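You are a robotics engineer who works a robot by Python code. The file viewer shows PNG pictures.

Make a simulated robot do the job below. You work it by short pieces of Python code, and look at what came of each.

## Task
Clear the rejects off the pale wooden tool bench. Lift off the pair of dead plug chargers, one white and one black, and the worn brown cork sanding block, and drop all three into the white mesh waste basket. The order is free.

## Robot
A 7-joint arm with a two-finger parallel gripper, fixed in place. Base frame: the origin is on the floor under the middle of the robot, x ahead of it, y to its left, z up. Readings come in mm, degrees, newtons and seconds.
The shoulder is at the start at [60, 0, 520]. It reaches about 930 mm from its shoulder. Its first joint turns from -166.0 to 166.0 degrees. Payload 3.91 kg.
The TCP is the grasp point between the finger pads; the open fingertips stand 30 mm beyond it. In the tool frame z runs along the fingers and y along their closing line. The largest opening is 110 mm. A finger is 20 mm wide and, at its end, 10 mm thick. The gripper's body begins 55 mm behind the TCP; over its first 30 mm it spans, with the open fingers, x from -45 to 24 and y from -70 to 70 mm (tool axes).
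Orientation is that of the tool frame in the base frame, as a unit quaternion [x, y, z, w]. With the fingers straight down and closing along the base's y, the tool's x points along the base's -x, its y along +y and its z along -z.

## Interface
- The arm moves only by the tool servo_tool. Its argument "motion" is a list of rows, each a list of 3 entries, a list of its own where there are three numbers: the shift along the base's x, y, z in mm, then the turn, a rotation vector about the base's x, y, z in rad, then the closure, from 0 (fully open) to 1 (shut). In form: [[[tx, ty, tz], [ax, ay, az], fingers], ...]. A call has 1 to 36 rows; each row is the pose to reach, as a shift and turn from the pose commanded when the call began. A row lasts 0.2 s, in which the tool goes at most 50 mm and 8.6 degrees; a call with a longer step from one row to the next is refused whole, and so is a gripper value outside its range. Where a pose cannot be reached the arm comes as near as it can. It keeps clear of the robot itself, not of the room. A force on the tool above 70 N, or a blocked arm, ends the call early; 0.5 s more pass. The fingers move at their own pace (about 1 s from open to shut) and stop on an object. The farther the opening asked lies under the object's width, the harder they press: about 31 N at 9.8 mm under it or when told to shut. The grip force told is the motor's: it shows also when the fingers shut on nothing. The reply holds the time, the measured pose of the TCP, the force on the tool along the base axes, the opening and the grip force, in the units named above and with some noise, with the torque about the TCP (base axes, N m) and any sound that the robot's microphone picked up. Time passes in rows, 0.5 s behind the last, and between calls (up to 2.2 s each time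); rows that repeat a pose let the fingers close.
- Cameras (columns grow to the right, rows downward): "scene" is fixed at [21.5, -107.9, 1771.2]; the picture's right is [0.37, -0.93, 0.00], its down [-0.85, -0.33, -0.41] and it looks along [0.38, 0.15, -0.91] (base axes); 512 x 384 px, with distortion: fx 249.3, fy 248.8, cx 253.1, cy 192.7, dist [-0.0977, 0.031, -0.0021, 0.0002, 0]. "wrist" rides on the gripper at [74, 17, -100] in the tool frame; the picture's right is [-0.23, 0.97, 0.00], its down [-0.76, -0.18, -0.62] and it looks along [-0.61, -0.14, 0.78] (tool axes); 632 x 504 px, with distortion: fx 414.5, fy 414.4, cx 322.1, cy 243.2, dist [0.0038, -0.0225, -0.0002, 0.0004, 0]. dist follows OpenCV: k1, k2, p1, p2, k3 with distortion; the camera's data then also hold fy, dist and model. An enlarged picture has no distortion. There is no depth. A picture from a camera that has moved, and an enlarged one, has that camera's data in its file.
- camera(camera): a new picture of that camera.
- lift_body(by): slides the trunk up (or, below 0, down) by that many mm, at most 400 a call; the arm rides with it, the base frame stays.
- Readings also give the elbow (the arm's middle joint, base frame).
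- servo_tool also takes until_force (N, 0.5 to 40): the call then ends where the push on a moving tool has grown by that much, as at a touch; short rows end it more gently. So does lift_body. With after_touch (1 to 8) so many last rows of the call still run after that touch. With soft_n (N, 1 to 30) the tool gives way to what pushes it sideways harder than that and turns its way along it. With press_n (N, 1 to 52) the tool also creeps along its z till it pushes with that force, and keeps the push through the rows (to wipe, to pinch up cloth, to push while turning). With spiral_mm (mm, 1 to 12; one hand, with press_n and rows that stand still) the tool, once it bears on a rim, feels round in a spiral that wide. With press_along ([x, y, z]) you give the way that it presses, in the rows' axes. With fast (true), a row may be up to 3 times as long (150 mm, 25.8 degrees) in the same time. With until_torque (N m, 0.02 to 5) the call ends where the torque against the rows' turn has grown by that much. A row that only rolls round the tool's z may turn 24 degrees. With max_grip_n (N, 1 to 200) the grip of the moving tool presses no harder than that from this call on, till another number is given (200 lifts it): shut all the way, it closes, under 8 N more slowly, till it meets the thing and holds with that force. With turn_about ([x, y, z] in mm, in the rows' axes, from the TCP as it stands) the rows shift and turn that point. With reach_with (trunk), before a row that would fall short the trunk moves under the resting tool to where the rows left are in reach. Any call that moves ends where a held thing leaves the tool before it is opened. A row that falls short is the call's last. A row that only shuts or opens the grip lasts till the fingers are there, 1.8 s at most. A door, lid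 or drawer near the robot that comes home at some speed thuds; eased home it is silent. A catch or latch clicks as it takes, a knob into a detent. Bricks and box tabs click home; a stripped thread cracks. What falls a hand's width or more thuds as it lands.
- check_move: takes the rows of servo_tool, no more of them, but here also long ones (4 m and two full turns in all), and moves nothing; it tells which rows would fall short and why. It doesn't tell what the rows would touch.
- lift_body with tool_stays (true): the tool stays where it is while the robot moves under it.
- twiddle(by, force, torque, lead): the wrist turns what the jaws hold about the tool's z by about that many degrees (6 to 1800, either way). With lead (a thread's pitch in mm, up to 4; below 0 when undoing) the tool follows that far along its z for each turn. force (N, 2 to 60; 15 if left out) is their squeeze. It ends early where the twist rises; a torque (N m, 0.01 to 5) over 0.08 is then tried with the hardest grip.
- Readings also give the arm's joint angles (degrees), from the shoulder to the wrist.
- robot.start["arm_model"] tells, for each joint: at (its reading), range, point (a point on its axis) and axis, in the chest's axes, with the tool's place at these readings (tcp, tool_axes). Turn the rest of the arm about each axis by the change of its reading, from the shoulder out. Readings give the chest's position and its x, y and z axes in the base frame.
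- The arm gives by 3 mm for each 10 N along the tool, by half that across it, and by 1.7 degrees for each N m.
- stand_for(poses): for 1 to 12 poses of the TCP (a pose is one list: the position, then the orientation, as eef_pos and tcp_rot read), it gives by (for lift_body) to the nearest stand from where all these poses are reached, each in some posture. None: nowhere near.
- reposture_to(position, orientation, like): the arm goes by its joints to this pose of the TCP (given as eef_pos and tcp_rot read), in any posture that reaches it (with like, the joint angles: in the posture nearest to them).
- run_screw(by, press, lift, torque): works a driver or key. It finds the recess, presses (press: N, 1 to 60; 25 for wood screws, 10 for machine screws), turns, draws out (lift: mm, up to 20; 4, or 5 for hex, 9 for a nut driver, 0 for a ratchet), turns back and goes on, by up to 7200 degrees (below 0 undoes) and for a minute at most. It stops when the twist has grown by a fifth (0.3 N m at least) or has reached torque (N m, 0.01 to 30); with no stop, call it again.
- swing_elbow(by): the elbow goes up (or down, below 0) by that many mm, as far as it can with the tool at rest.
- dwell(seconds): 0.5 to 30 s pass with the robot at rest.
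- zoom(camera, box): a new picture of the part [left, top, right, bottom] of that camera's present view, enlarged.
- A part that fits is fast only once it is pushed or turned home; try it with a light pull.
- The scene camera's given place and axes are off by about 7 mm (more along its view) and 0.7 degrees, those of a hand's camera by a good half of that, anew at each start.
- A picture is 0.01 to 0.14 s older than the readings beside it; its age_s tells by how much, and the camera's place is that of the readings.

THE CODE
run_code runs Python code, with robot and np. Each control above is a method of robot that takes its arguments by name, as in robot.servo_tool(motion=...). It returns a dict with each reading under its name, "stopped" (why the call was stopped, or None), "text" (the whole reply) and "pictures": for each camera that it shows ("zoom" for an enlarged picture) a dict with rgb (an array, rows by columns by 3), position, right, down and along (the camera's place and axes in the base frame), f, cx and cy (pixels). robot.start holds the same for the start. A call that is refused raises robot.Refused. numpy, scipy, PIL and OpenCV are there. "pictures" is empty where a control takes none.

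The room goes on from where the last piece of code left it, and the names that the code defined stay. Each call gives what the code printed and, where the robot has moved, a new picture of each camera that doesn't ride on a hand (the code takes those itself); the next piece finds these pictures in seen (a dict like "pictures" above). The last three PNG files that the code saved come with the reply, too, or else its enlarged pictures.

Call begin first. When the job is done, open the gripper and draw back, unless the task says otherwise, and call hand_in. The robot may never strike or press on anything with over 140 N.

Request:
begin()

```text
The code runs in /workdir/runs/start0.
clock: 0.0
eef_pos: [337.0, 31.6, 831.5]
tcp_rot: [0.0, 1.0, -0.001, -0.001]
ft_force: [-0.3, 0.7, 0.3]
ft_torque: [0.0, 0.0, 0.0]
finger_gap: 109.9
grasp_force: 0.1
joint angles: [-2.2, -11.8, 3.0, 84.0, 0.6, 107.9, 5.2]
elbow: [21.0, 0.1, 891.1]
trunk travel left (down, up): [-75.0, 115.0]
chest position: [0.9, 0.0, 519.7]
chest axes: [[1.0, 0.0, -0.0004], [0.0, 1.0, -0.0012], [0.0004, 0.0012, 1.0]]
at 0 s; pictures: scene
```

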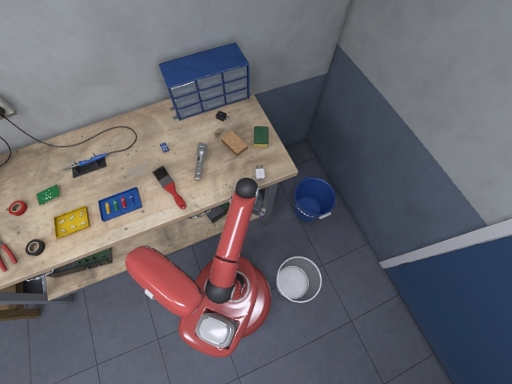

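```python
from PIL import Image
import cv2
print(robot.start.keys())
print(robot.start['arm_model'])
print(robot.start['text'])
def save(p,name,scale=1):
    im=Image.fromarray(p['rgb'])
    if scale!=1: im=im.resize((int(im.width*scale),int(im.height*scale)),Image.LANCZOS)
    im.save(name)
z1=robot.zoom(camera='scene',box=[190,95,300,190])
z2=robot.zoom(camera='scene',box=[240,160,380,320])
w=robot.camera(camera='wrist')
print(z1['text']); print(w['text'])
save(z1['pictures']['zoom'],'z1.png');save(z2['pictures']['zoom'],'z2.png');save(w['pictures']['wrist'],'w.png')
for p in (z1['pictures']['zoom'],w['pictures']['wrist']):
    print({k:(v if k!='rgb' else v.shape) for k,v in p.items()})
```

```text
dict_keys(['stopped', 'text', 'clock', 'eef_pos', 'tcp_rot', 'ft_force', 'ft_torque', 'finger_gap', 'grasp_force', 'joint angles', 'elbow', 'trunk travel left (down, up)', 'chest position', 'chest axes', 'pictures', 'arm_model'])
{'at': [-2.16, -11.85, 2.96, 83.96, 0.64, 107.87, 5.24], 'range': [[-164.0, 164.0], [-84.0, 118.0], [-147.0, 147.0], [2.0, 147.0], [-164.0, 164.0], [-115.0, 115.0], [-172.0, 172.0]], 'point': [[59.9, -0.4, -167.3], [59.8, -0.6, 0.2], [36.7, -1.6, 110.2], [19.9, -0.6, 374.4], [113.0, 8.3, 444.6], [335.7, 28.7, 516.9], [335.8, 28.8, 446.9]], 'axis': [[0.0004, 0.0012, -1.0], [-0.0377, 0.9993, 0.0012], [-0.2055, -0.0089, 0.9786], [-0.0881, 0.9961, -0.0094], [0.9476, 0.0867, 0.3074], [-0.0915, 0.9958, 0.0012], [0.0004, 0.0013, -1.0]], 'slides': [False, False, False, False, False, False, False], 'tcp': [335.8, 28.9, 311.9], 'tool_axes': [[-1.0, -0.0001, -0.0004], [-0.0001, 1.0, 0.0013], [0.0004, 0.0013, -1.0]]}
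clock: 0.0
eef_pos: [337.0, 31.6, 831.5]
tcp_rot: [0.0, 1.0, -0.001, -0.001]
ft_force: [-0.3, 0.7, 0.3]
ft_torque: [0.0, 0.0, 0.0]
finger_gap: 109.9
grasp_force: 0.1
joint angles: [-2.2, -11.8, 3.0, 84.0, 0.6, 107.9, 5.2]
elbow: [21.0, 0.1, 891.1]
trunk travel left (down, up): [-75.0, 115.0]
chest position: [0.9, 0.0, 519.7]
chest axes: [[1.0, 0.0, -0.0004], [0.0, 1.0, -0.0012], [0.0004, 0.0012, 1.0]]
3.96 times; it has an f, cx and cy of its own
taken
{'position': array([  21.5, -107.9, 1771.2]), 'right': array([ 0.3664, -0.9304,  0.    ]), 'down': array([-0.8498, -0.3347, -0.4071]), 'along': array([ 0.3788,  0.1492, -0.9134]), 'f': 987.0, 'cx': 288.9, 'cy': 394.4, 'age_s': 0.104, 'rgb': (384, 512, 3)}
{'position': array([263.3,  48.8, 932.9]), 'right': array([ 0.2278,  0.9737, -0.0024]), 'down': array([ 0.7619, -0.1767,  0.6232]), 'along': array([ 0.6064, -0.1438, -0.782 ]), 'f': 414.5, 'cx': 322.1, 'cy': 243.2, 'fy': 414.4, 'dist': array([ 0.0038, -0.0225, -0.0002,  0.0004,  0.    ]), 'model': 'radial', 'age_s': 0.024, 'rgb': (504, 632, 3)}
at 0 s; pictures: z1.png, z2.png, w.png
```

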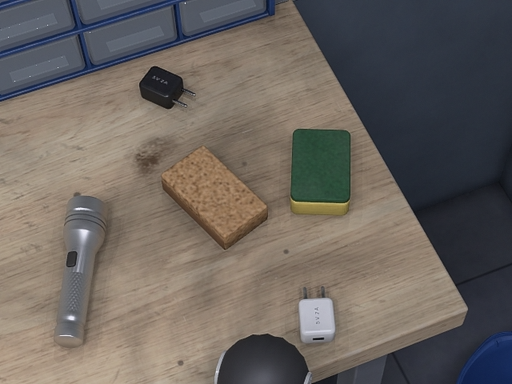

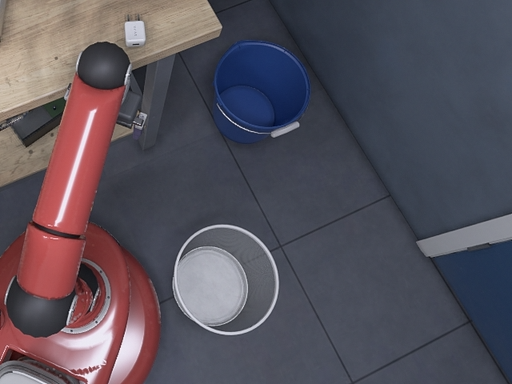

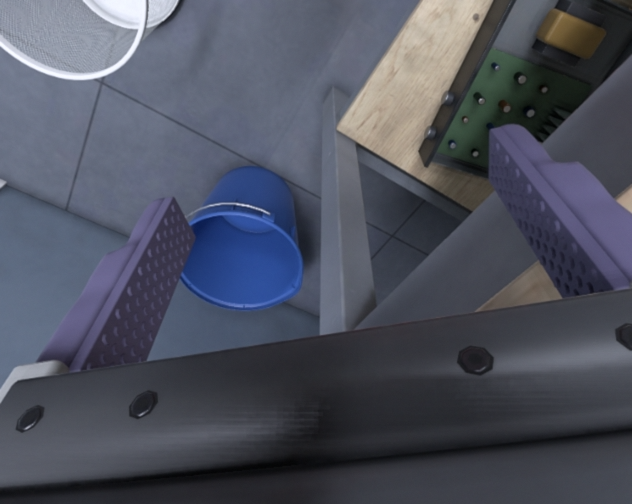

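```python
from scipy.spatial.transform import Rotation as Rot
def ray(p,u,v):
    K=np.array([[p['f'],0,p['cx']],[0,p.get('fy',p['f']),p['cy']],[0,0,1.]])
    d=p.get('dist',None)
    if d is not None:
        x,y=cv2.undistortPoints(np.array([[[u,v]]],float),K,np.array(d,float))[0,0]
    else:
        x,y=(u-p['cx'])/p['f'],(v-p['cy'])/p['f']
    r=x*np.array(p['right'])+y*np.array(p['down'])+np.array(p['along'])
    return np.array(p['position'],float),r/np.linalg.norm(r)
def onz(p,u,v,z):
    o,r=ray(p,u,v); return o+r*(z-o[2])/r[2]
def tri(obs):
    A=np.zeros((3,3));b=np.zeros(3);rs=[]
    for p,u,v in obs:
        o,r=ray(p,u,v);M=np.eye(3)-np.outer(r,r);A+=M;b+=M@o;rs.append((o,M))
    X=np.linalg.solve(A,b)
    return X,[round(float(np.linalg.norm(M@(X-o))),1) for o,M in rs]
def proj(p,X):
    d=np.array(X,float)-np.array(p['position'])
    c=np.array([d@p['right'],d@p['down'],d@p['along']])
    K=np.array([[p['f'],0,p['cx']],[0,p.get('fy',p['f']),p['cy']],[0,0,1.]])
    dd=np.array(p.get('dist',np.zeros(5)),float)
    return cv2.projectPoints(c[None],np.zeros(3),np.zeros(3),K,dd)[0][0,0]
Z1=z1['pictures']['zoom'];Z2=z2['pictures']['zoom'];W0=w['pictures']['wrist']
for z in (700,750,800,850):
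    print(z,[onz(Z1,*q,z).round() for q in [(162,84),(214,192),(316,316),(466,310),(340,363)]])
for z in (0,250,300): print(z,onz(Z2,226,279,z).round(),onz(Z2,210,286,z).round())
a=robot.zoom(camera='scene',box=[0,100,130,290]);save(a['pictures']['zoom'],'a.png')
b=robot.zoom(camera='scene',box=[90,90,230,240]);save(b['pictures']['zoom'],'b.png')
```

```text
700 [array([838., 402., 700.]), array([699., 264., 700.]), array([576.,  75., 700.]), array([652., -95., 700.]), array([527.,  25., 700.])]
750 [array([800., 379., 750.]), array([668., 247., 750.]), array([550.,  66., 750.]), array([623., -95., 750.]), array([503.,  19., 750.])]
800 [array([762., 355., 800.]), array([636., 230., 800.]), array([525.,  58., 800.]), array([593., -96., 800.]), array([480.,  13., 800.])]
850 [array([724., 331., 850.]), array([605., 212., 850.]), array([499.,  49., 850.]), array([564., -96., 850.]), array([456.,   6., 850.])]
0 [ 266. -350.    0.] [ 230. -312.    0.]
250 [ 232. -316.  250.] [ 201. -283.  250.]
300 [ 225. -309.  300.] [ 195. -277.  300.]
at 0 s; pictures: a.png, b.png
```

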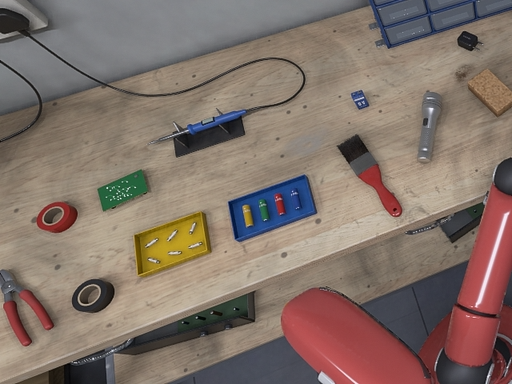

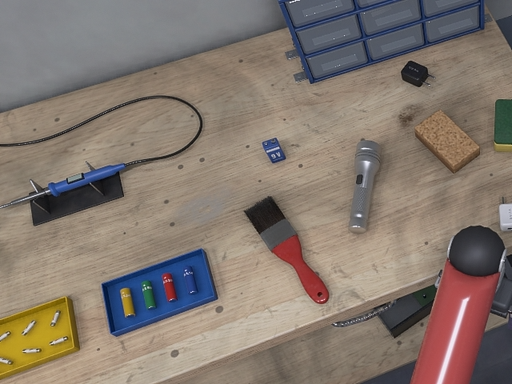

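```python
def st(r):
    print({k:r.get(k) for k in ['stopped','eef_pos','tcp_rot','ft_force','finger_gap','grasp_force','joint angles','elbow','trunk travel left (down, up)']})
r=robot.lift_body(by=100);st(r)
m=[[[0,0,30*i],[0,0,0],0] for i in range(1,6)]
print(robot.check_move(motion=m)['text'])
r=robot.servo_tool(motion=m);st(r);print(r['text'])
W1=robot.camera(camera='wrist')['pictures']['wrist'];save(W1,'w.png')
```

```text
{'stopped': None, 'eef_pos': [338.0, 31.8, 931.2], 'tcp_rot': [0.0, 1.0, -0.001, -0.001], 'ft_force': [-0.7, -0.9, -1.2], 'finger_gap': 109.9, 'grasp_force': 0.0, 'joint angles': [-2.4, -11.7, 2.8, 83.5, 0.5, 108.2, 5.4], 'elbow': [20.5, 0.7, 993.4], 'trunk travel left (down, up)': [-175.0, 15.0]}
would fall short: row 2, 3, 4, 5 (row 2: joint 6 at its end (1 is at the shoulder); short by 19.0 mm and 0.0 degrees; no clear posture reaches the last pose from here; it does with the tool turned by [21.0, -21.0, 0.0] degrees about the base axes; with reach_with the robot looks for a place from which the rows are in reach)
{'stopped': None, 'eef_pos': [336.2, 30.0, 971.7], 'tcp_rot': [0.0, 1.0, -0.001, -0.002], 'ft_force': [-0.3, 0.1, -0.5], 'finger_gap': 109.9, 'grasp_force': 0.0, 'joint angles': [-2.4, -8.5, 2.9, 72.8, 0.4, 115.7, 5.4], 'elbow': [40.3, 3.0, 995.4], 'trunk travel left (down, up)': [-175.0, 15.0]}
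clock: 2.8
eef_pos: [336.2, 30.0, 971.7]
tcp_rot: [0.0, 1.0, -0.001, -0.002]
ft_force: [-0.3, 0.1, -0.5]
ft_torque: [0.01, 0.02, 0.01]
finger_gap: 109.9
grasp_force: 0.0
joint angles: [-2.4, -8.5, 2.9, 72.8, 0.4, 115.7, 5.4]
elbow: [40.3, 3.0, 995.4]
out of reach, approached as far as the arm can: row 2 (row 2: joint 6 at its end (1 is at the shoulder); short by 17.0 mm and 0.0 degrees)
joints allow a turn about the tool's z of: [170.0, -180.0]
trunk travel left (down, up): [-175.0, 15.0]
chest position: [0.5, 1.5, 618.6]
chest axes: [[1.0, 0.0, -0.0005], [0.0, 1.0, -0.0012], [0.0005, 0.0012, 1.0]]
at 3 s; pictures: scene, w.png
```

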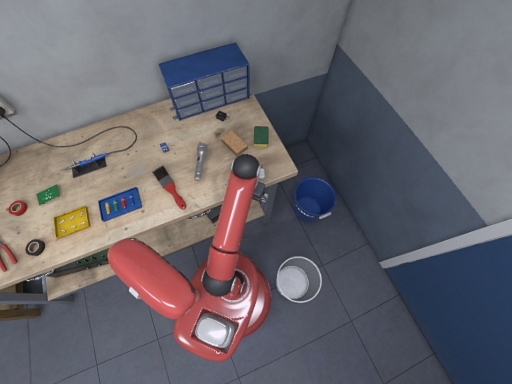

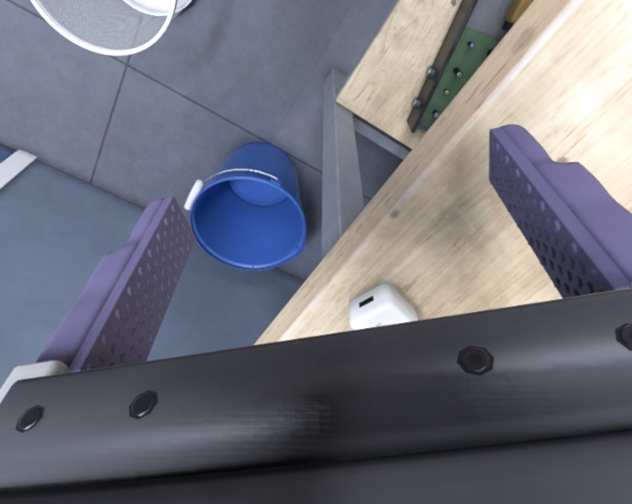

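```python
print(tri([(Z1,318,339),(W1,366,302)]))
print(tri([(Z1,181,363),(W1,395,213)]))
print(tri([(Z2,258,86),(W1,248,217)]))
zz=robot.zoom(camera='wrist',box=[240,150,480,345])['pictures']['zoom'];save(zz,'a.png')
```

```text
(array([452.88167726,  30.68486743, 892.60653929]), [0.1, 0.1])
(array([ 280.37206568,   68.10736949, 1081.55985006]), [29.1, 29.1])
(array([ 749.94573294, -241.27260914,  296.1748455 ]), [0.6, 0.6])
at 3 s; pictures: a.png
```

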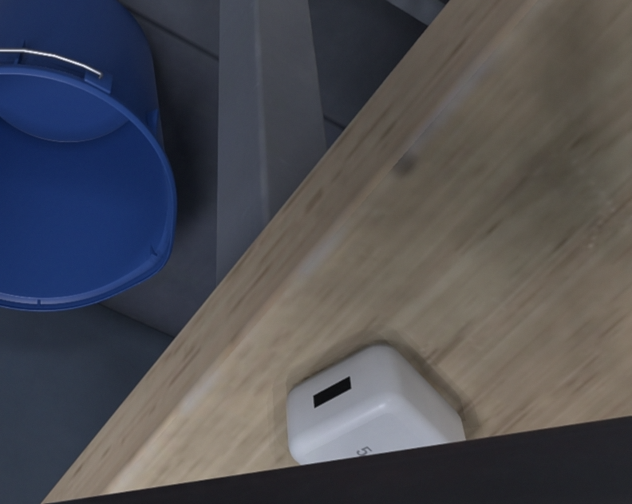

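```python
AM=robot.start['arm_model']
q0=np.array(AM['at']);PT=np.array(AM['point']);AX=np.array(AM['axis']);AX=AX/np.linalg.norm(AX,axis=1)[:,None]
RG=np.array(AM['range']);T0=np.array(AM['tcp']);R0=Rot.from_matrix(np.array(AM['tool_axes']).T).as_matrix()
def fk(q,chest=(0.5,1.5,633),pts=False):
    R=np.eye(3);t=np.zeros(3);P=[]
    for i in range(7):
        P.append(R@PT[i]+t+chest)
        Ri=Rot.from_rotvec(AX[i]*np.radians(q[i]-q0[i])).as_matrix()
        t=R@(PT[i]-Ri@PT[i])+t;R=R@Ri
    p=R@T0+t+chest
    if pts: return p,R@R0,np.array(P)
    return p,R@R0
print(fk(r['joint angles'],np.array(r['chest position'])))
from scipy.optimize import least_squares
def ik(p,R,qi,chest=(0.5,1.5,633)):
    chest=np.array(chest);qi=np.clip(np.array(qi,float),RG[:,0]+1.5,RG[:,1]-1.5)
    def f(q):
        pp,RR=fk(q,chest)
        return np.r_[pp-p,300*Rot.from_matrix(RR@R.T).as_rotvec(),0.01*(q-qi)]
    s=least_squares(f,qi,bounds=(RG[:,0]+1,RG[:,1]-1))
    e=f(s.x)
    return s.x.round(1),round(np.linalg.norm(e[:3]),1),round(np.degrees(np.linalg.norm(e[3:6])/300),1)
def toolR(az,tilt,roll):
    # fingers lean towards azimuth az by tilt; roll 0: camera on the near (under) side
    Rd=np.array([[-1,0,0],[0,1,0],[0,0,-1.]])
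    return Rot.from_euler('z',az,degrees=True).as_matrix()@Rot.from_euler('y',-tilt,degrees=True).as_matrix()@Rd@Rot.from_euler('z',roll,degrees=True).as_matrix()
zb=robot.zoom(camera='scene',box=[195,85,265,160])['pictures']['zoom'];save(zb,'a.png',2)
for n,q,z in [('black',(162,80),903),('prong1',(195,93),892),('prong2',(187,106),892),('cork a',(203,147),910),('cork b',(267,208),910),('cork c',(225,237),910),('cork d',(162,176),910),('white',(316,316),903),('wp1',(305,287),892),('wp2',(322,287),892),('cab r',(274,14),880),('cab l',(0,100),880),('corner',(466,310),880),('edge',(340,363),880),('sponge',(321,165),910)]:
    print(n,onz(Z1,*q,z).round())
print(zb['f'],zb['cx'],zb['cy'])
```

```text
(array([335.86547843,  29.79167451, 973.99388476]), array([[-9.99999797e-01, -5.85295136e-04,  2.52513363e-04],
       [-5.85278264e-04,  9.99999826e-01,  6.68857672e-05],
       [-2.52552467e-04,  6.67379630e-05, -9.99999966e-01]]))
black [689. 308. 903.]
prong1 [694. 271. 892.]
prong2 [674. 272. 892.]
cork a [616. 225. 910.]
cork b [568. 132. 910.]
cork c [519. 159. 910.]
cork d [565. 251. 910.]
white [471.  40. 903.]
wp1 [504.  65. 892.]
wp2 [511.  48. 892.]
cab r [847. 236. 880.]
cab l [612. 479. 880.]
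corner [546. -97. 880.]
edge [442.   3. 880.]
sponge [640.  99. 910.]
1239.2 373.3 547.1
at 3 s; pictures: a.png
```

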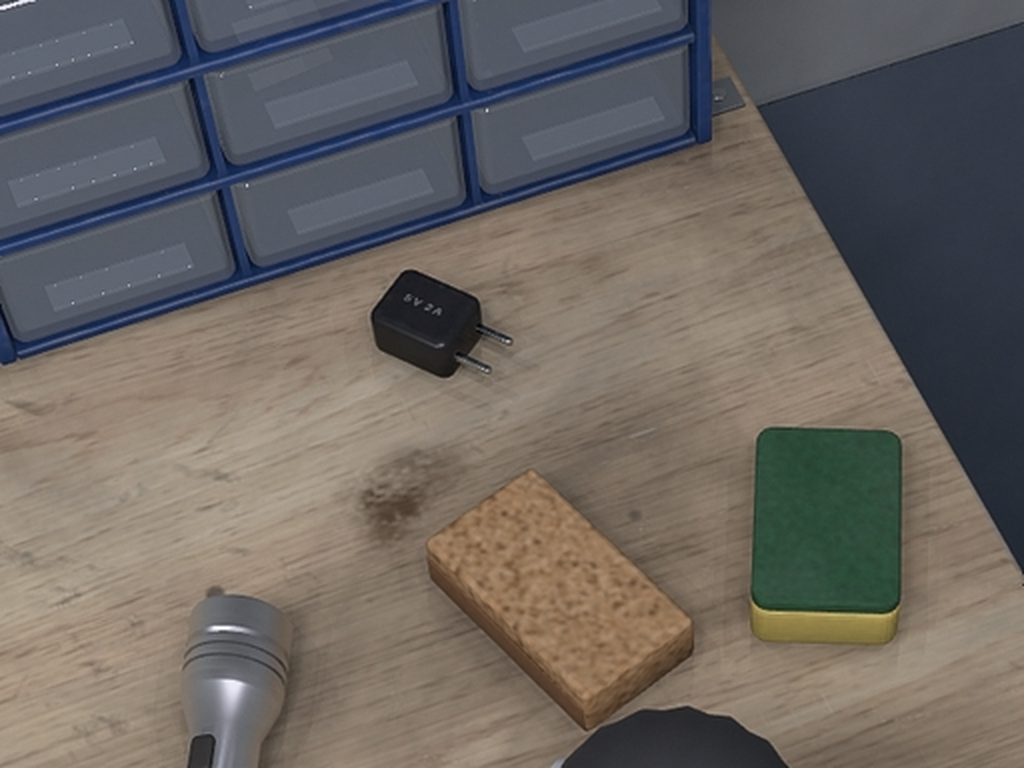

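```python
qn=r['joint angles']
print('white',[ik(np.array([471,40,z]),toolR(23,0,0),qn) for z in (915,980,1010)])
print('cork',[ik(np.array([567,192,z]),toolR(63,t,0),qn) for z in (915,980) for t in (0,15,30)])
for az in (25,45,60,70,85):
    print(az,[(t,ik(np.array([689,308,908]),toolR(az,t,0),qn)[1:]) for t in (20,30,40,50,60)])
print(PT)
```

```text
white [(array([ -1.6,   7.5,   4.7,  68.5,  -0.7, 104. , -16.9]), np.float64(0.0), np.float64(0.0)), (array([ -5.8,  11.1,  -0.3,  53.4,  -0. , 114. , -17.6]), np.float64(8.4), np.float64(1.6)), (array([ -5.8,  10.3,  -0.4,  51.4,  -0. , 114. , -17.6]), np.float64(23.2), np.float64(4.3))]
cork [(array([-2.08e+01,  3.27e+01, -1.00e-01,  3.17e+01, -0.00e+00,  1.14e+02,
       -4.23e+01]), np.float64(10.4), np.float64(1.6)), (array([ -8.8,  25.6,  15.9,  44.4,   2.9,  99.4, -39.8]), np.float64(0.0), np.float64(0.0)), (array([ -1.4,  16.7,  16. ,  61.6,  17.1,  81.6, -46.5]), np.float64(0.0), np.float64(0.0)), (array([-2.08e+01,  2.93e+01, -1.00e-01,  3.03e+01, -0.00e+00,  1.14e+02,
       -4.23e+01]), np.float64(41.6), np.float64(6.5)), (array([-12.6,  33.3,  16.5,  20. ,   0. , 114. , -37.4]), np.float64(14.1), np.float64(1.9)), (array([ -4.1,  23.9,  17.5,  38.7,  13.4,  96.1, -40.1]), np.float64(0.0), np.float64(0.0))]
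25 [(20, (np.float64(41.6), np.float64(5.3))), (30, (np.float64(17.2), np.float64(2.2))), (40, (np.float64(0.0), np.float64(0.0))), (50, (np.float64(0.0), np.float64(0.0))), (60, (np.float64(0.0), np.float64(0.0)))]
45 [(20, (np.float64(44.0), np.float64(5.6))), (30, (np.float64(20.7), np.float64(2.7))), (40, (np.float64(0.0), np.float64(0.0))), (50, (np.float64(0.0), np.float64(0.0))), (60, (np.float64(0.0), np.float64(0.0)))]
60 [(20, (np.float64(49.3), np.float64(6.2))), (30, (np.float64(28.3), np.float64(3.7))), (40, (np.float64(7.6), np.float64(1.0))), (50, (np.float64(0.0), np.float64(0.0))), (60, (np.float64(0.0), np.float64(0.0)))]
70 [(20, (np.float64(54.2), np.float64(6.8))), (30, (np.float64(35.5), np.float64(4.6))), (40, (np.float64(16.9), np.float64(2.2))), (50, (np.float64(0.0), np.float64(0.0))), (60, (np.float64(0.0), np.float64(0.0)))]
85 [(20, (np.float64(63.4), np.float64(7.9))), (30, (np.float64(48.8), np.float64(6.2))), (40, (np.float64(34.1), np.float64(4.4))), (50, (np.float64(19.4), np.float64(2.5))), (60, (np.float64(5.2), np.float64(0.7)))]
[[ 5.990e+01 -4.000e-01 -1.673e+02]
 [ 5.980e+01 -6.000e-01  2.000e-01]
 [ 3.670e+01 -1.600e+00  1.102e+02]
 [ 1.990e+01 -6.000e-01  3.744e+02]
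 [ 1.130e+02  8.300e+00  4.446e+02]
 [ 3.357e+02  2.870e+01  5.169e+02]
 [ 3.358e+02  2.880e+01  4.469e+02]]
at 3 s; pictures: none, as the robot has not moved
```

```python
S={'r':r,'g':0.0}
def cur():
    r=S['r'];return np.array(r['eef_pos'],float),Rot.from_quat(r['tcp_rot']).as_matrix()
def rows(way,g=None,step=25,astep=5):
    g=S['g'] if g is None else g
    p0,Rz=cur();pa,Ra=p0,Rz;out=[]
    for p,R in way:
        p=np.array(p,float);R=Ra if R is None else R
        rv=Rot.from_matrix(R@Ra.T).as_rotvec()
        n=int(max(1,np.ceil(np.linalg.norm(p-pa)/step),np.ceil(np.degrees(np.linalg.norm(rv))/astep)))
        for i in range(1,n+1):
            s=i/n;Ri=Rot.from_rotvec(rv*s).as_matrix()@Ra
            out.append([(pa+(p-pa)*s-p0).round(2).tolist(),Rot.from_matrix(Ri@Rz.T).as_rotvec().round(5).tolist(),g])
        pa,Ra=p,R
    return out
def brief(r):
    print('\n'.join(l for l in r['text'].split('\n') if not l.startswith(('chest axes','joints allow'))).replace('\n',' | '))
def go(way,g=None,step=25,astep=5,check=True,**kw):
    m=rows(way,g,step,astep)
    if check:
        t=robot.check_move(motion=m)['text']
        if 'would fall short' in t:
            print('NOT MOVED:',t);return None
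    r=robot.servo_tool(motion=m,**kw);S['r']=r
    if g is not None:S['g']=g
    brief(r);return r
def grip(g,n=2,**kw):
    r=robot.servo_tool(motion=[[[0,0,0],[0,0,0],g]]*n,**kw);S['r']=r;S['g']=g;brief(r);return r
def wrist(name='w.png',scale=1):
    p=robot.camera(camera='wrist')['pictures']['wrist'];save(p,name,scale);return p
def zoom(cam,box,name='a.png',scale=1):
    p=robot.zoom(camera=cam,box=box)['pictures']['zoom'];save(p,name,scale);return p
r=go([([400,35,975],toolR(12,5,0)),([471,40,975],toolR(23,6,0))])
W2=wrist(scale=1.5)
```

```text
clock: 4.5 | eef_pos: [473.0, 42.2, 976.6] | tcp_rot: [-0.2, 0.978, 0.013, 0.053] | ft_force: [0.0, -1.3, 0.1] | ft_torque: [0.03, 0.02, 0.02] | finger_gap: 109.9 | grasp_force: 0.1 | joint angles: [-5.3, 10.7, -0.9, 50.4, 2.5, 113.0, -17.7] | elbow: [165.1, 10.3, 980.0] | trunk travel left (down, up): [-175.0, 15.0] | chest position: [1.1, 1.4, 619.0]
at 4 s; pictures: scene, w.png
```

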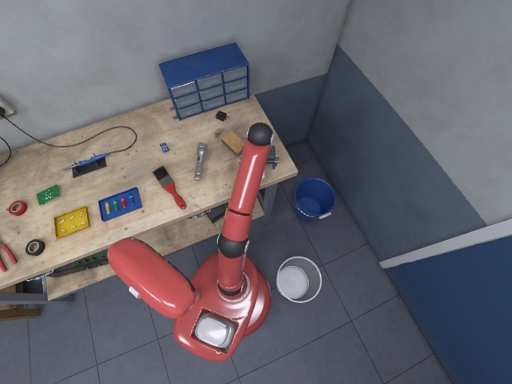

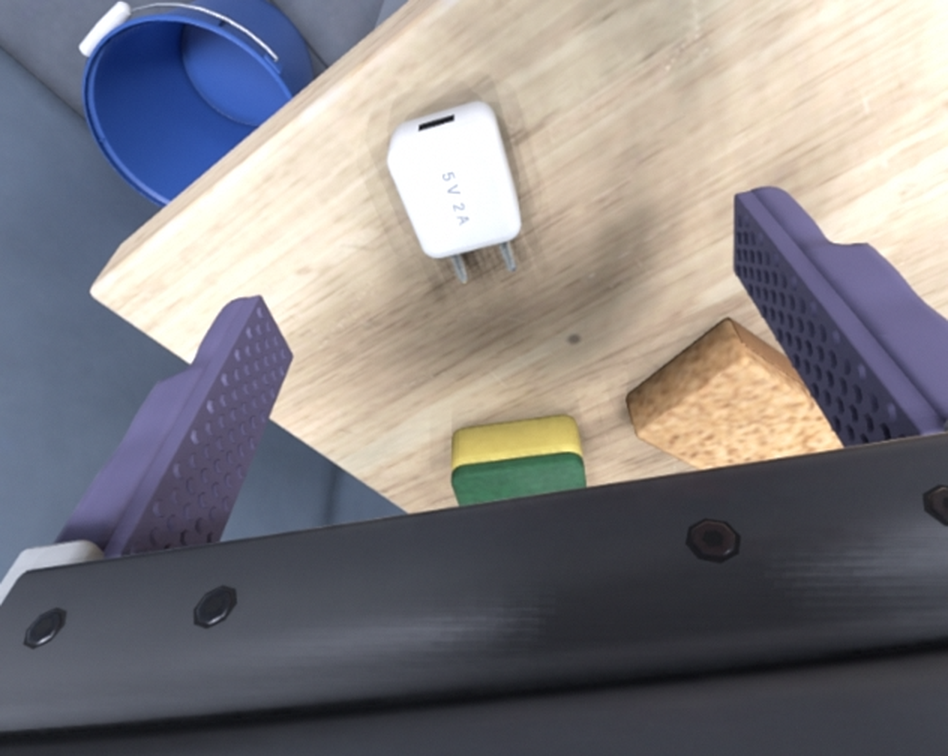

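```python
k=1/1.5
def P(u,v,s=1.5): return ((u+.5)/s-.5,(v+.5)/s-.5)
print('usb W1W2',tri([(W1,366,302),(W2,*P(436,123))]))
print('usb ZW2',tri([(Z1,318,339),(W2,*P(436,123))]))
print('knot',tri([(Z1,286,251.5),(W2,*P(573,339))]))
print('corner',tri([(Z1,466,309),(W2,*P(91,291))]))
print('prong',tri([(Z1,305,287),(W2,*P(513,270))]),tri([(Z1,322,287),(W2,*P(464,281))]))
print('cork',tri([(Z1,225,237),(W2,*P(728,320))]),tri([(Z1,267,208),(W2,*P(629,400))]))
print('txt',tri([(Z1,317,316),(W2,*P(455,200))]))
wz=zoom('wrist',[230,50,390,200],'a.png',1.5)
```

```text
usb W1W2 (array([472.77213631,  28.8724153 , 873.84927543]), [0.0, 0.0])
usb ZW2 (array([463.74431524,  30.67840744, 882.01124063]), [5.5, 5.5])
knot (array([541.82125253,  95.95029121, 886.95473558]), [4.1, 4.1])
corner (array([556.03367196, -94.90215252, 872.39270458]), [4.0, 4.0])
prong (array([477.71579349,  52.83476922, 940.54675199]), [2.1, 2.1]) (array([484.38499664,  39.62814966, 938.9711993 ]), [0.4, 0.4])
cork (array([557.88555002, 179.40623282, 843.60607591]), [0.0, 0.0]) (array([602.60827851, 144.61548286, 858.52942277]), [2.3, 2.3])
txt (array([440.79205812,  29.70105059, 969.37593836]), [3.5, 3.5])
at 4 s; pictures: a.png
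```

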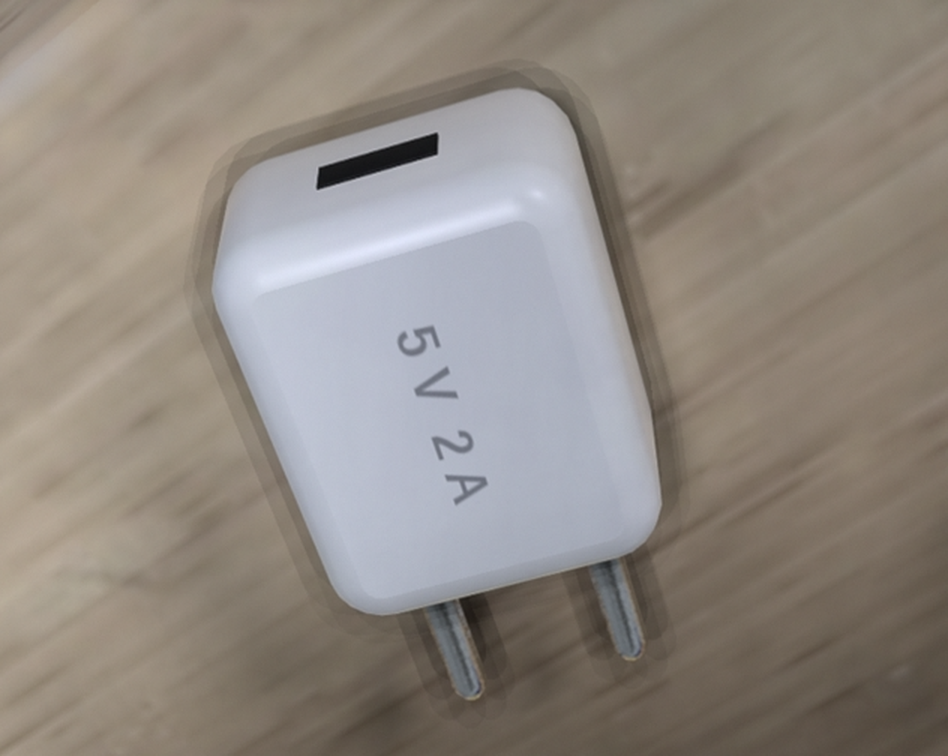

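```python
r=go([([505,125,975],toolR(25,14,0))])
W3=wrist(scale=1.5)
```

```text
clock: 6.4 | eef_pos: [504.1, 122.4, 974.0] | tcp_rot: [-0.213, 0.969, 0.024, 0.119] | ft_force: [-0.5, -0.7, 0.1] | ft_torque: [0.05, -0.01, 0.02] | finger_gap: 109.9 | grasp_force: 0.0 | joint angles: [-12.5, 13.7, 2.7, 47.5, 1.5, 104.9, -9.2] | elbow: [183.0, 28.0, 973.9] | trunk travel left (down, up): [-175.0, 15.0] | chest position: [1.1, 1.7, 619.0]
at 6 s; pictures: scene, w.png
```

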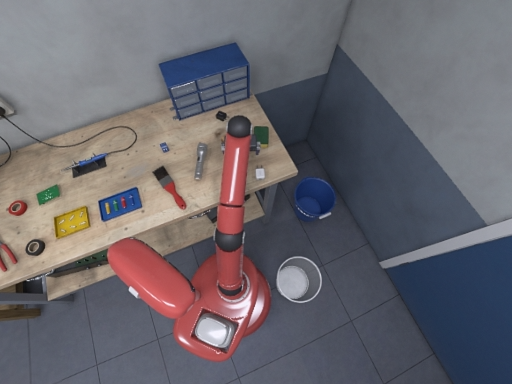

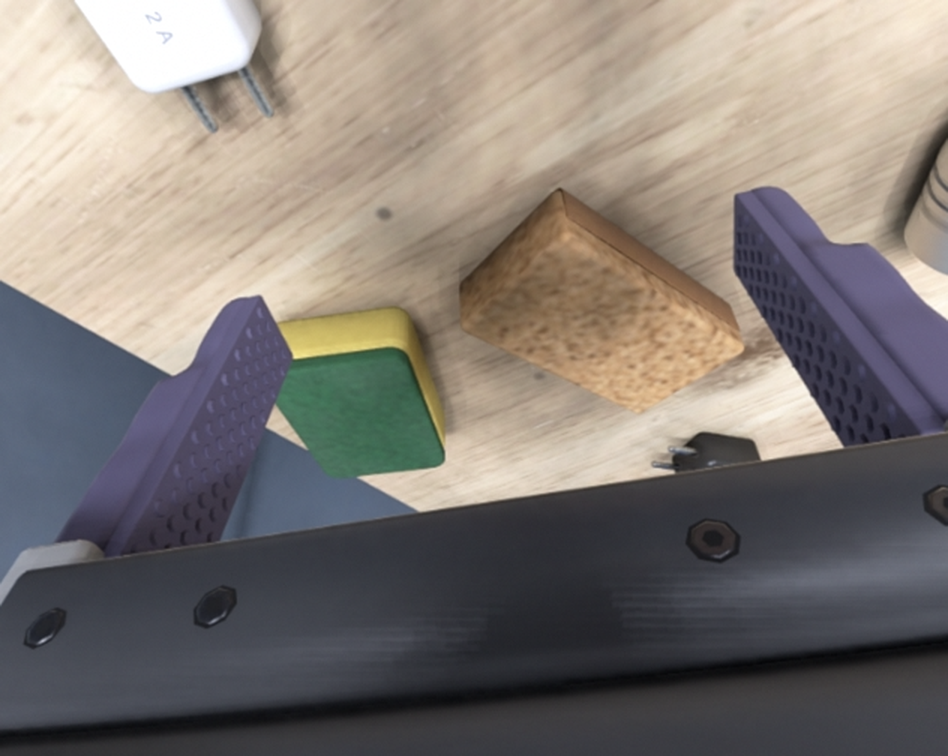

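```python
print('knot',tri([(W3,*P(383,213)),(W2,*P(573,339))]))
print('prongs',tri([(W3,*P(270,115)),(W2,*P(513,270))]),tri([(W3,*P(215,131)),(W2,*P(464,281))]))
print('A',tri([(W3,*P(164,38)),(wz,*P(468,488))]))
print('cork bottom',tri([(W3,*P(560,189)),(W2,*P(728,320))]))
for z in (885,):
  pts=[onz(wz,*P(*q),z) for q in [(255,293),(535,220),(625,540),(362,598),(417,342),(468,488)]]
  print(np.round(pts,1))
```

```text
knot (array([563.63959039, 101.73033661, 862.32450031]), [1.2, 1.2])
prongs (array([522.70912217,  64.77346008, 874.47558417]), [1.0, 1.0]) (array([532.43833409,  47.48823887, 872.33674699]), [0.9, 0.9])
A (array([497.9991155 ,  41.70876274, 885.96112755]), [0.6, 0.6])
cork bottom (array([538.95796741, 163.21384704, 866.51556558]), [1.4, 1.4])
[[482.1  19.1 885. ]
 [470.9  43.4 885. ]
 [502.7  58.5 885. ]
 [514.   32.9 885. ]
 [484.5  34.5 885. ]
 [499.3  41.7 885. ]]
at 6 s; pictures: none, as the robot has not moved
```

```python
r=go([([492.5,38.5,960],toolR(24.5,4,0)),([492.5,38.5,930],toolR(24.5,0,0))],g=0.35,step=20)
W4=wrist(scale=1.5)
```

```text
clock: 8.3 | eef_pos: [492.1, 37.2, 931.9] | tcp_rot: [-0.214, 0.977, 0.001, 0.002] | ft_force: [0.0, 0.3, 0.7] | ft_torque: [-0.04, 0.0, -0.02] | finger_gap: 72.2 | grasp_force: 0.1 | joint angles: [-4.9, 13.3, -0.3, 55.0, 0.4, 111.4, -19.9] | elbow: [184.4, 9.0, 974.7] | trunk travel left (down, up): [-175.0, 15.0] | chest position: [1.3, 1.5, 619.0]
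at 8 s; pictures: scene, w.png
```

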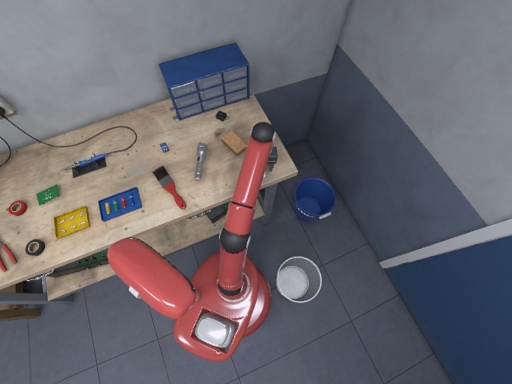

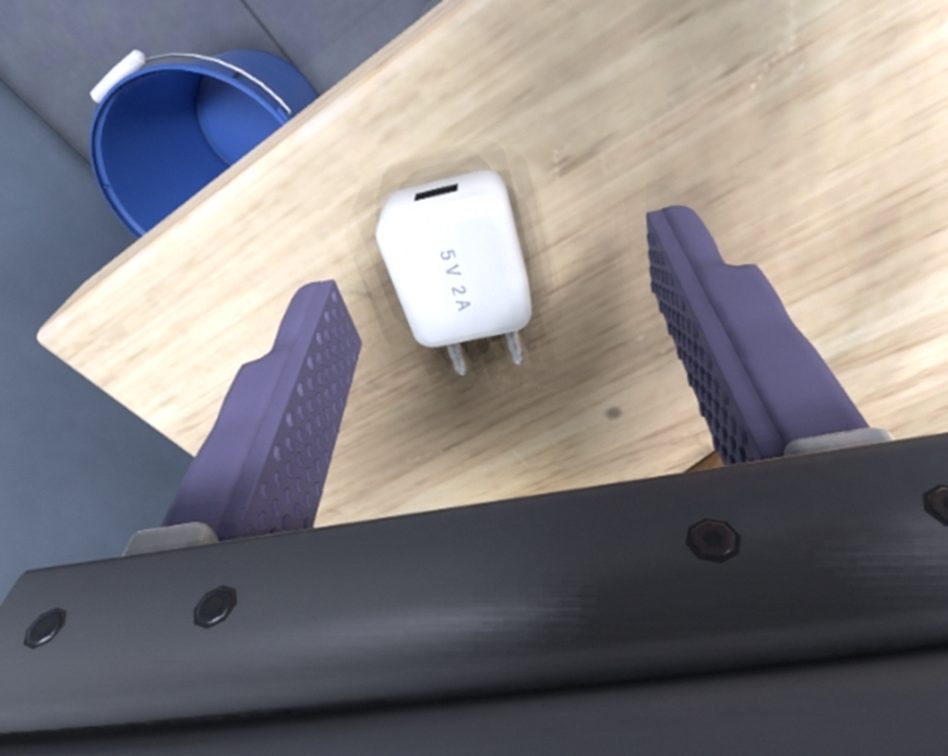

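```python
p,R=cur()
for c in [(10,-36,30),(-10,-36,30),(10,36,30),(-10,36,30)]:
    print(c,(proj(W4,p+R@np.array(c))*1.5).round())
print('A',tri([(W3,*P(164,38)),(wz,*P(468,488)),(W4,*P(463,306))]))
print('5',tri([(wz,*P(417,342)),(W4,*P(447,256))]))
print('knot',tri([(W3,*P(383,213)),(W2,*P(573,339)),(W4,*P(613,413))]))
print(onz(W4,*P(455,281),886))
```

```text
(10, -36, 30) [322. 264.]
(-10, -36, 30) [352. 331.]
(10, 36, 30) [626. 198.]
(-10, 36, 30) [633. 275.]
A (array([502.19584379,  39.86417323, 887.37602365]), [5.3, 4.1, 9.4])
5 (array([ 214.07461582,    4.24644666, 1402.12033582]), [0.8, 0.8])
knot (array([562.53786948, 101.59004051, 864.0658375 ]), [1.4, 1.0, 0.6])
[505.93730689  33.41700421 886.        ]
at 8 s; pictures: none, as the robot has not moved
```

```python
W4b=wrist(scale=1.5)
print(W4['position'],W4b['position'],W4['age_s'],W4b['age_s'],W2['position'],wz['position'],W3['position'])
def ortho(p,z,x0,x1,y0,y1,s=3):
    xs=np.arange(x1,x0,-1/s);ys=np.arange(y1,y0,-1/s)
    X,Y=np.meshgrid(xs,ys,indexing='ij')
    d=np.stack([X,Y,np.full_like(X,z)],-1)-np.array(p['position'])
    a=d@p['along'];x=d@p['right']/a;y=d@p['down']/a
    dd=np.array(p.get('dist',np.zeros(5)),float);r2=x*x+y*y
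    f=1+dd[0]*r2+dd[1]*r2*r2
    u=(x*f+2*dd[2]*x*y+dd[3]*(r2+2*x*x))*p['f']+p['cx'];v=(y*f+dd[2]*(r2+2*y*y)+2*dd[3]*x*y)*p.get('fy',p['f'])+p['cy']
    im=cv2.remap(p['rgb'],u.astype(np.float32),v.astype(np.float32),cv2.INTER_CUBIC).copy()
    for gx in range(int(np.ceil(x0/20)*20),int(x1),20):
        i=int((x1-gx)*s);cv2.line(im,(0,i),(im.shape[1],i),(0,160,255),1);cv2.putText(im,str(gx),(0,i-2),0,0.4,(255,0,0),1)
    for gy in range(int(np.ceil(y0/20)*20),int(y1),20):
        j=int((y1-gy)*s);cv2.line(im,(j,0),(j,im.shape[0]),(0,160,255),1);cv2.putText(im,str(gy),(j+1,10),0,0.4,(255,0,0),1)
    return im
Image.fromarray(np.hstack([ortho(p,862,430,590,-20,130) for p in (W2,W3,W4b)])).save('o.png')
```

```text
[ 418.1   22.9 1032.5] [ 418.    23.  1032.7] 0.041 0.041 [ 388.9   23.6 1067.6] [ 388.9   23.6 1067.6] [ 410.2   98.  1052.5]
at 9 s; pictures: w.png, o.png
```

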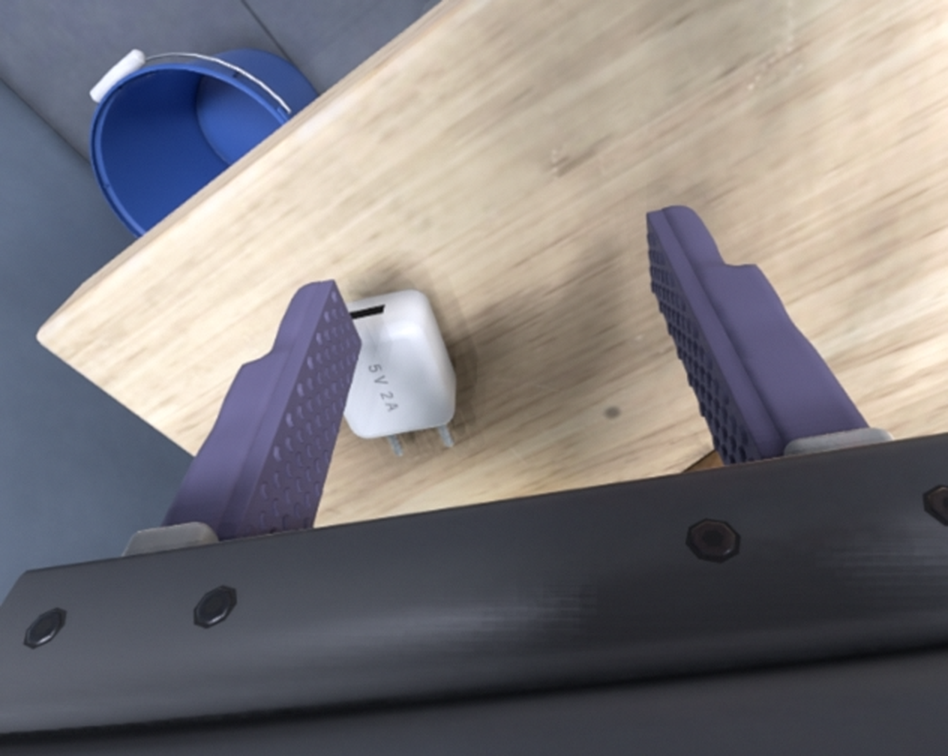

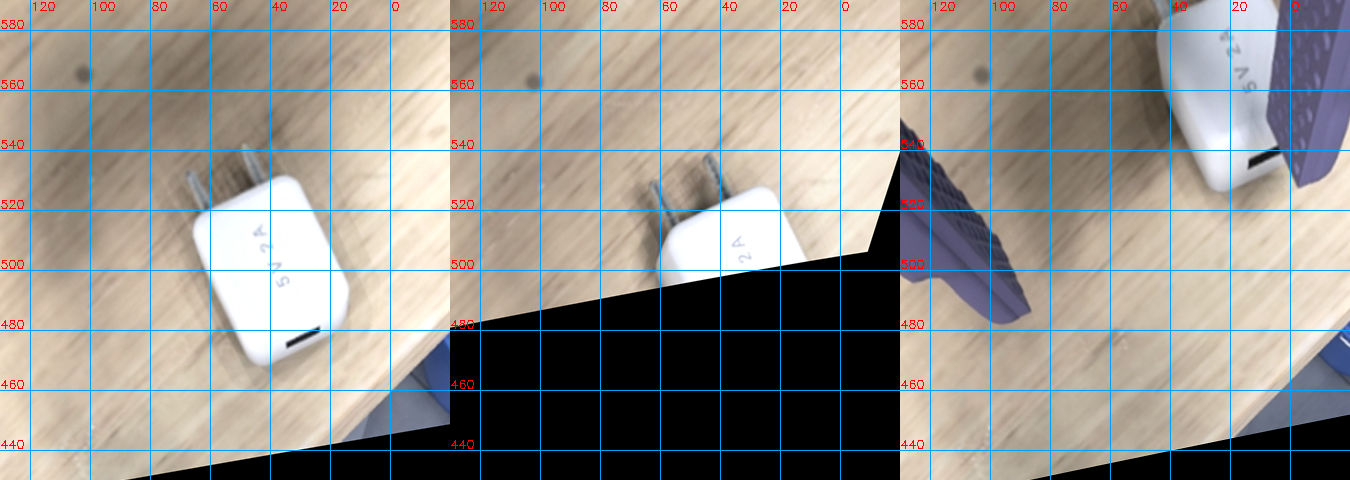

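```python
W5=wrist('w0.png',scale=1)
r=robot.dwell(seconds=1.0);S['r']=r;brief(r)
W6=wrist(scale=1.5)
print(onz(W4b,*P(383,389),886))
```

```text
clock: 9.6 | eef_pos: [492.0, 37.4, 932.2] | tcp_rot: [-0.214, 0.977, 0.001, 0.002] | ft_force: [-0.5, 0.8, 0.3] | mean force: [0.11, 0.27, -0.1] | ft_torque: [0.0, 0.0, 0.0] | finger_gap: 72.2 | grasp_force: 0.2 | joint angles: [-5.0, 13.3, -0.3, 54.9, 0.4, 111.4, -19.9] | elbow: [182.8, 12.4, 975.7] | trunk travel left (down, up): [-175.0, 15.0] | chest position: [1.2, 1.5, 619.0]
[548.9343257   18.27123412 886.        ]
at 10 s; pictures: scene, w0.png, w.png
```

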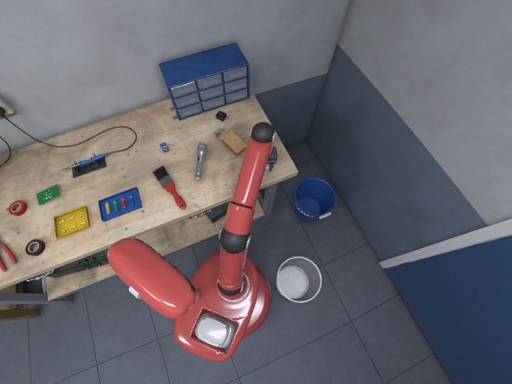

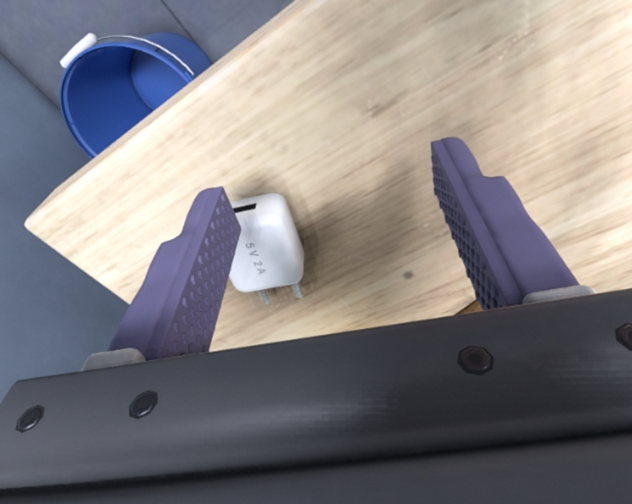

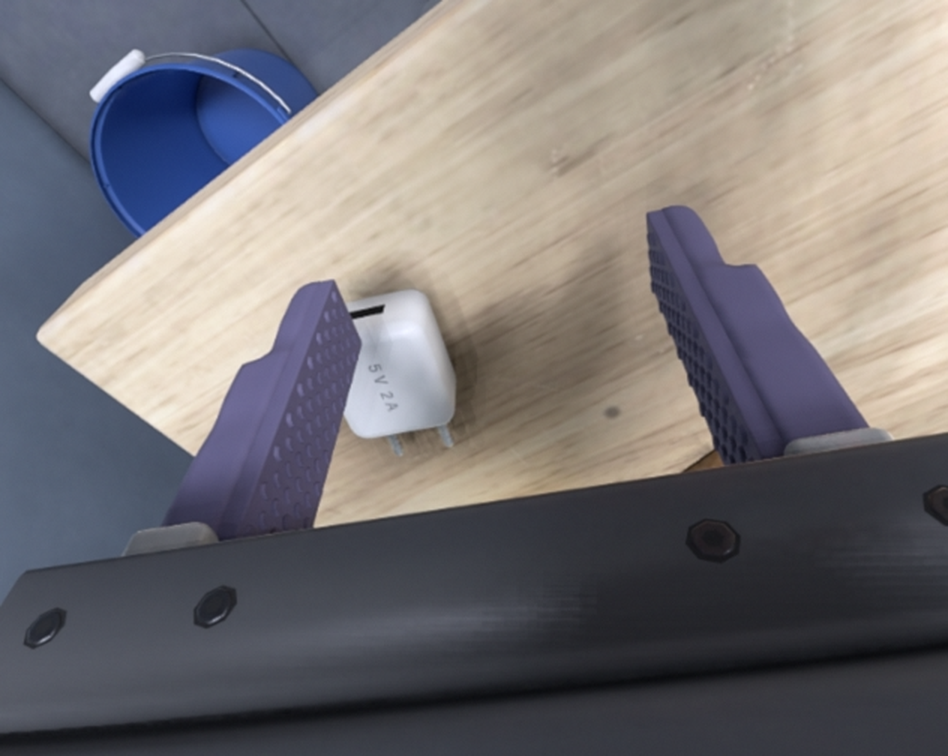

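```python
r=go([([543,15,930],toolR(24.5,7,0))],step=15)
W7=wrist(scale=1.5)
```

```text
clock: 10.8 | eef_pos: [543.2, 15.4, 930.3] | tcp_rot: [-0.211, 0.976, 0.013, 0.057] | ft_force: [0.3, 0.2, 1.0] | ft_torque: [0.0, 0.03, -0.01] | finger_gap: 72.2 | grasp_force: 0.1 | joint angles: [-1.1, 19.1, -1.0, 47.2, 3.4, 107.4, -23.0] | elbow: [218.6, 2.3, 962.2] | trunk travel left (down, up): [-175.0, 15.0] | chest position: [1.4, 1.4, 619.0]
at 11 s; pictures: scene, w.png
```

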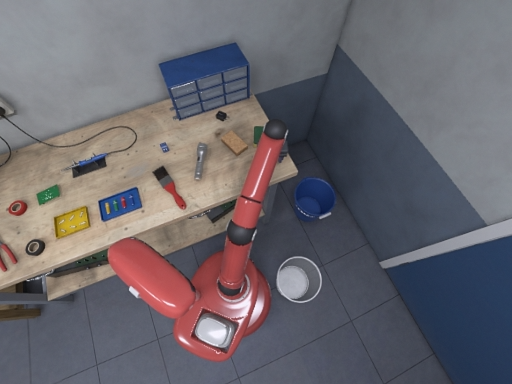

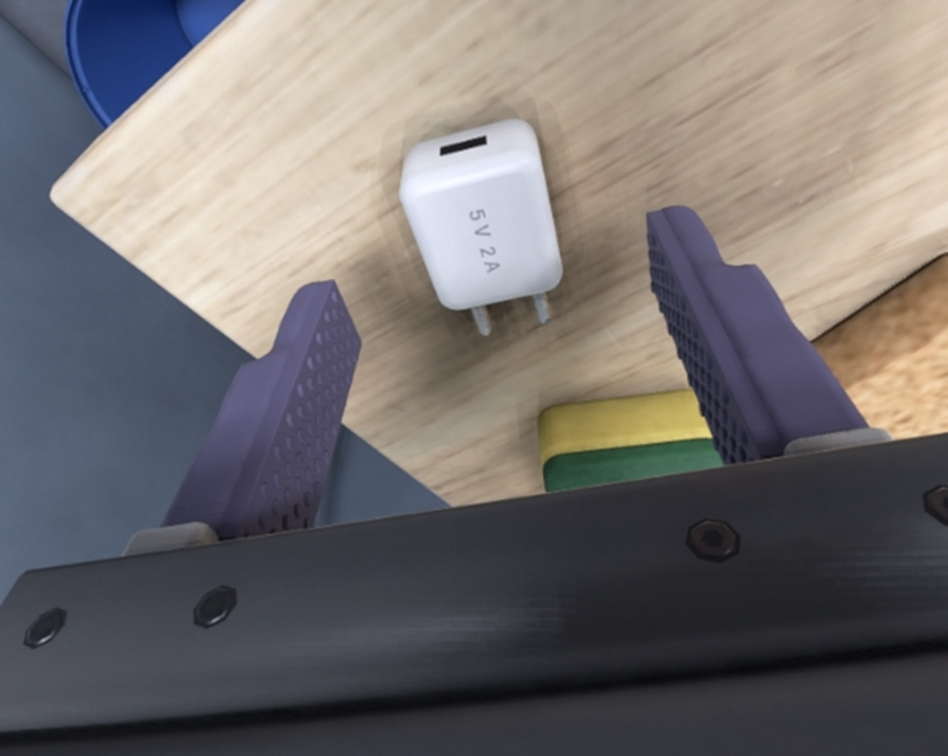

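```python
c=onz(W7,*P(484,241),886);print(c,tri([(W7,*P(484,241)),(W6,*P(383,389))]))
r=go([([544,13.5,897],toolR(24.5,5,0))],step=8,until_force=6)
W8=wrist(scale=1.5)
```

```text
[546.98520827  16.14626404 886.        ] (array([549.0905011 ,  17.37393213, 884.4381864 ]), [1.3, 1.3])
clock: 12.5 | eef_pos: [544.7, 12.7, 896.5] | tcp_rot: [-0.211, 0.977, 0.01, 0.042] | ft_force: [0.3, 0.9, 1.0] | ft_torque: [0.02, 0.01, 0.0] | finger_gap: 72.2 | grasp_force: 0.0 | joint angles: [-1.2, 16.8, -1.1, 56.7, 2.6, 101.8, -23.6] | elbow: [203.3, 2.8, 967.6] | trunk travel left (down, up): [-175.0, 15.0] | chest position: [1.5, 1.4, 619.0]
at 13 s; pictures: scene, w.png
```

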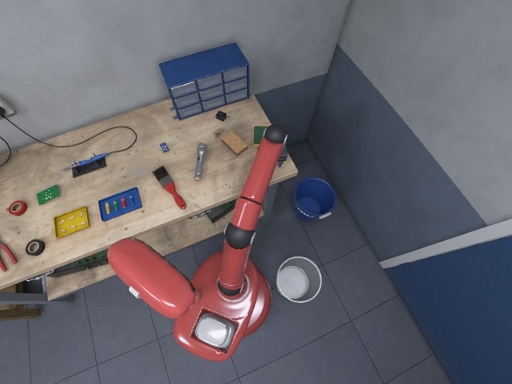

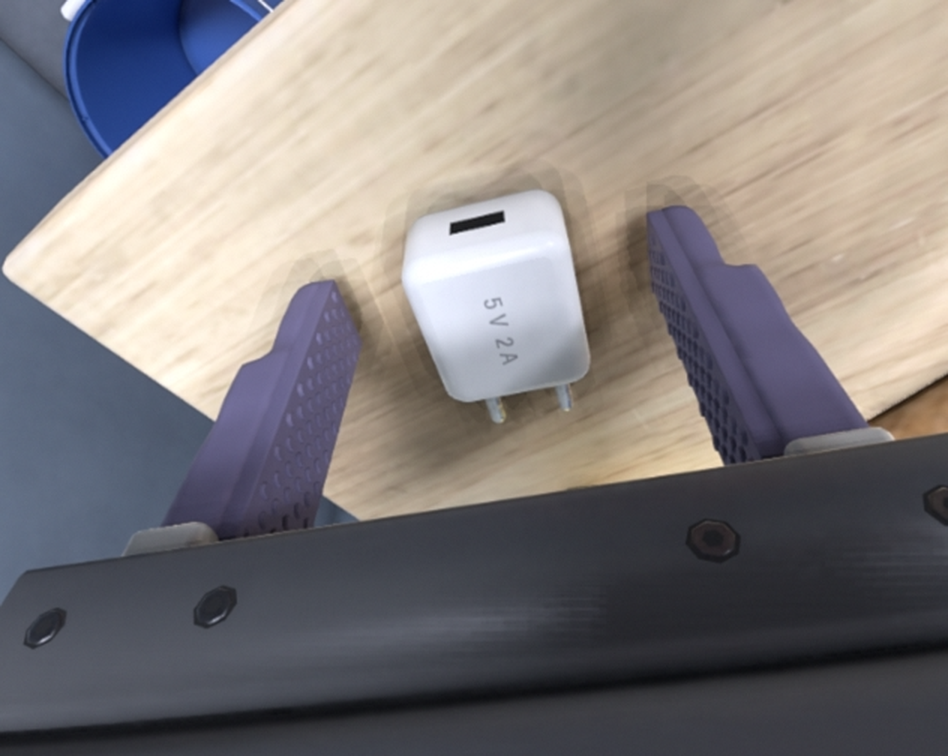

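```python
r=grip(1.0,n=3,max_grip_n=20)
if 25<r['finger_gap']<42:
    r=go([([540,12,930],None),([500,0,960],toolR(20,6,0))],step=15)
W9=wrist(scale=1.5)
# basket rim from the early wrist views and the scene
for z in (240,270,300,330):
    a=np.array([onz(Z2,*q,z) for q in [(174,280),(226,225),(278,280),(228,334),(189,242),(263,243),(263,319),(190,319)]])[:,:2]
    b=np.array([onz(W1,*q,z) for q in [(32,0),(60,32),(110,53),(150,44),(172,15)]])[:,:2]
    def circ(a):
        s=np.linalg.lstsq(np.c_[2*a,np.ones(len(a))],(a**2).sum(1),rcond=None)[0];return s[:2].round(),np.sqrt(s[2]+s[0]**2+s[1]**2).round()
    print(z,circ(a),circ(b))
```

```text
clock: 14.7 | eef_pos: [544.5, 14.1, 896.3] | tcp_rot: [-0.211, 0.976, 0.008, 0.045] | ft_force: [-0.2, 0.7, 0.5] | mean force: [-0.11, 0.13, -0.14] | ft_torque: [-0.02, 0.02, 0.02] | finger_gap: 35.4 | grasp_force: 17.8 | joint angles: [-1.3, 16.6, -1.1, 57.1, 2.4, 101.4, -23.5] | elbow: [198.8, 4.3, 968.5] | trunk travel left (down, up): [-175.0, 15.0] | chest position: [1.4, 1.4, 619.0]
clock: 16.6 | eef_pos: [498.9, 0.5, 960.0] | tcp_rot: [-0.175, 0.983, 0.01, 0.048] | ft_force: [-0.3, 0.4, 0.9] | ft_torque: [0.02, -0.02, 0.0] | finger_gap: 35.4 | grasp_force: 18.0 | joint angles: [0.0, 14.0, -2.0, 48.9, 3.0, 111.7, -20.7] | elbow: [186.5, 0.5, 974.0] | trunk travel left (down, up): [-175.0, 15.0] | chest position: [1.2, 1.3, 619.0]
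240 (array([ 235., -316.]), np.float64(131.0)) (array([ 242., -344.]), np.float64(136.0))
270 (array([ 231., -312.]), np.float64(129.0)) (array([ 243., -330.]), np.float64(131.0))
300 (array([ 227., -308.]), np.float64(126.0)) (array([ 244., -316.]), np.float64(126.0))
330 (array([ 223., -304.]), np.float64(123.0)) (array([ 244., -302.]), np.float64(121.0))
at 17 s; pictures: scene, w.png
```

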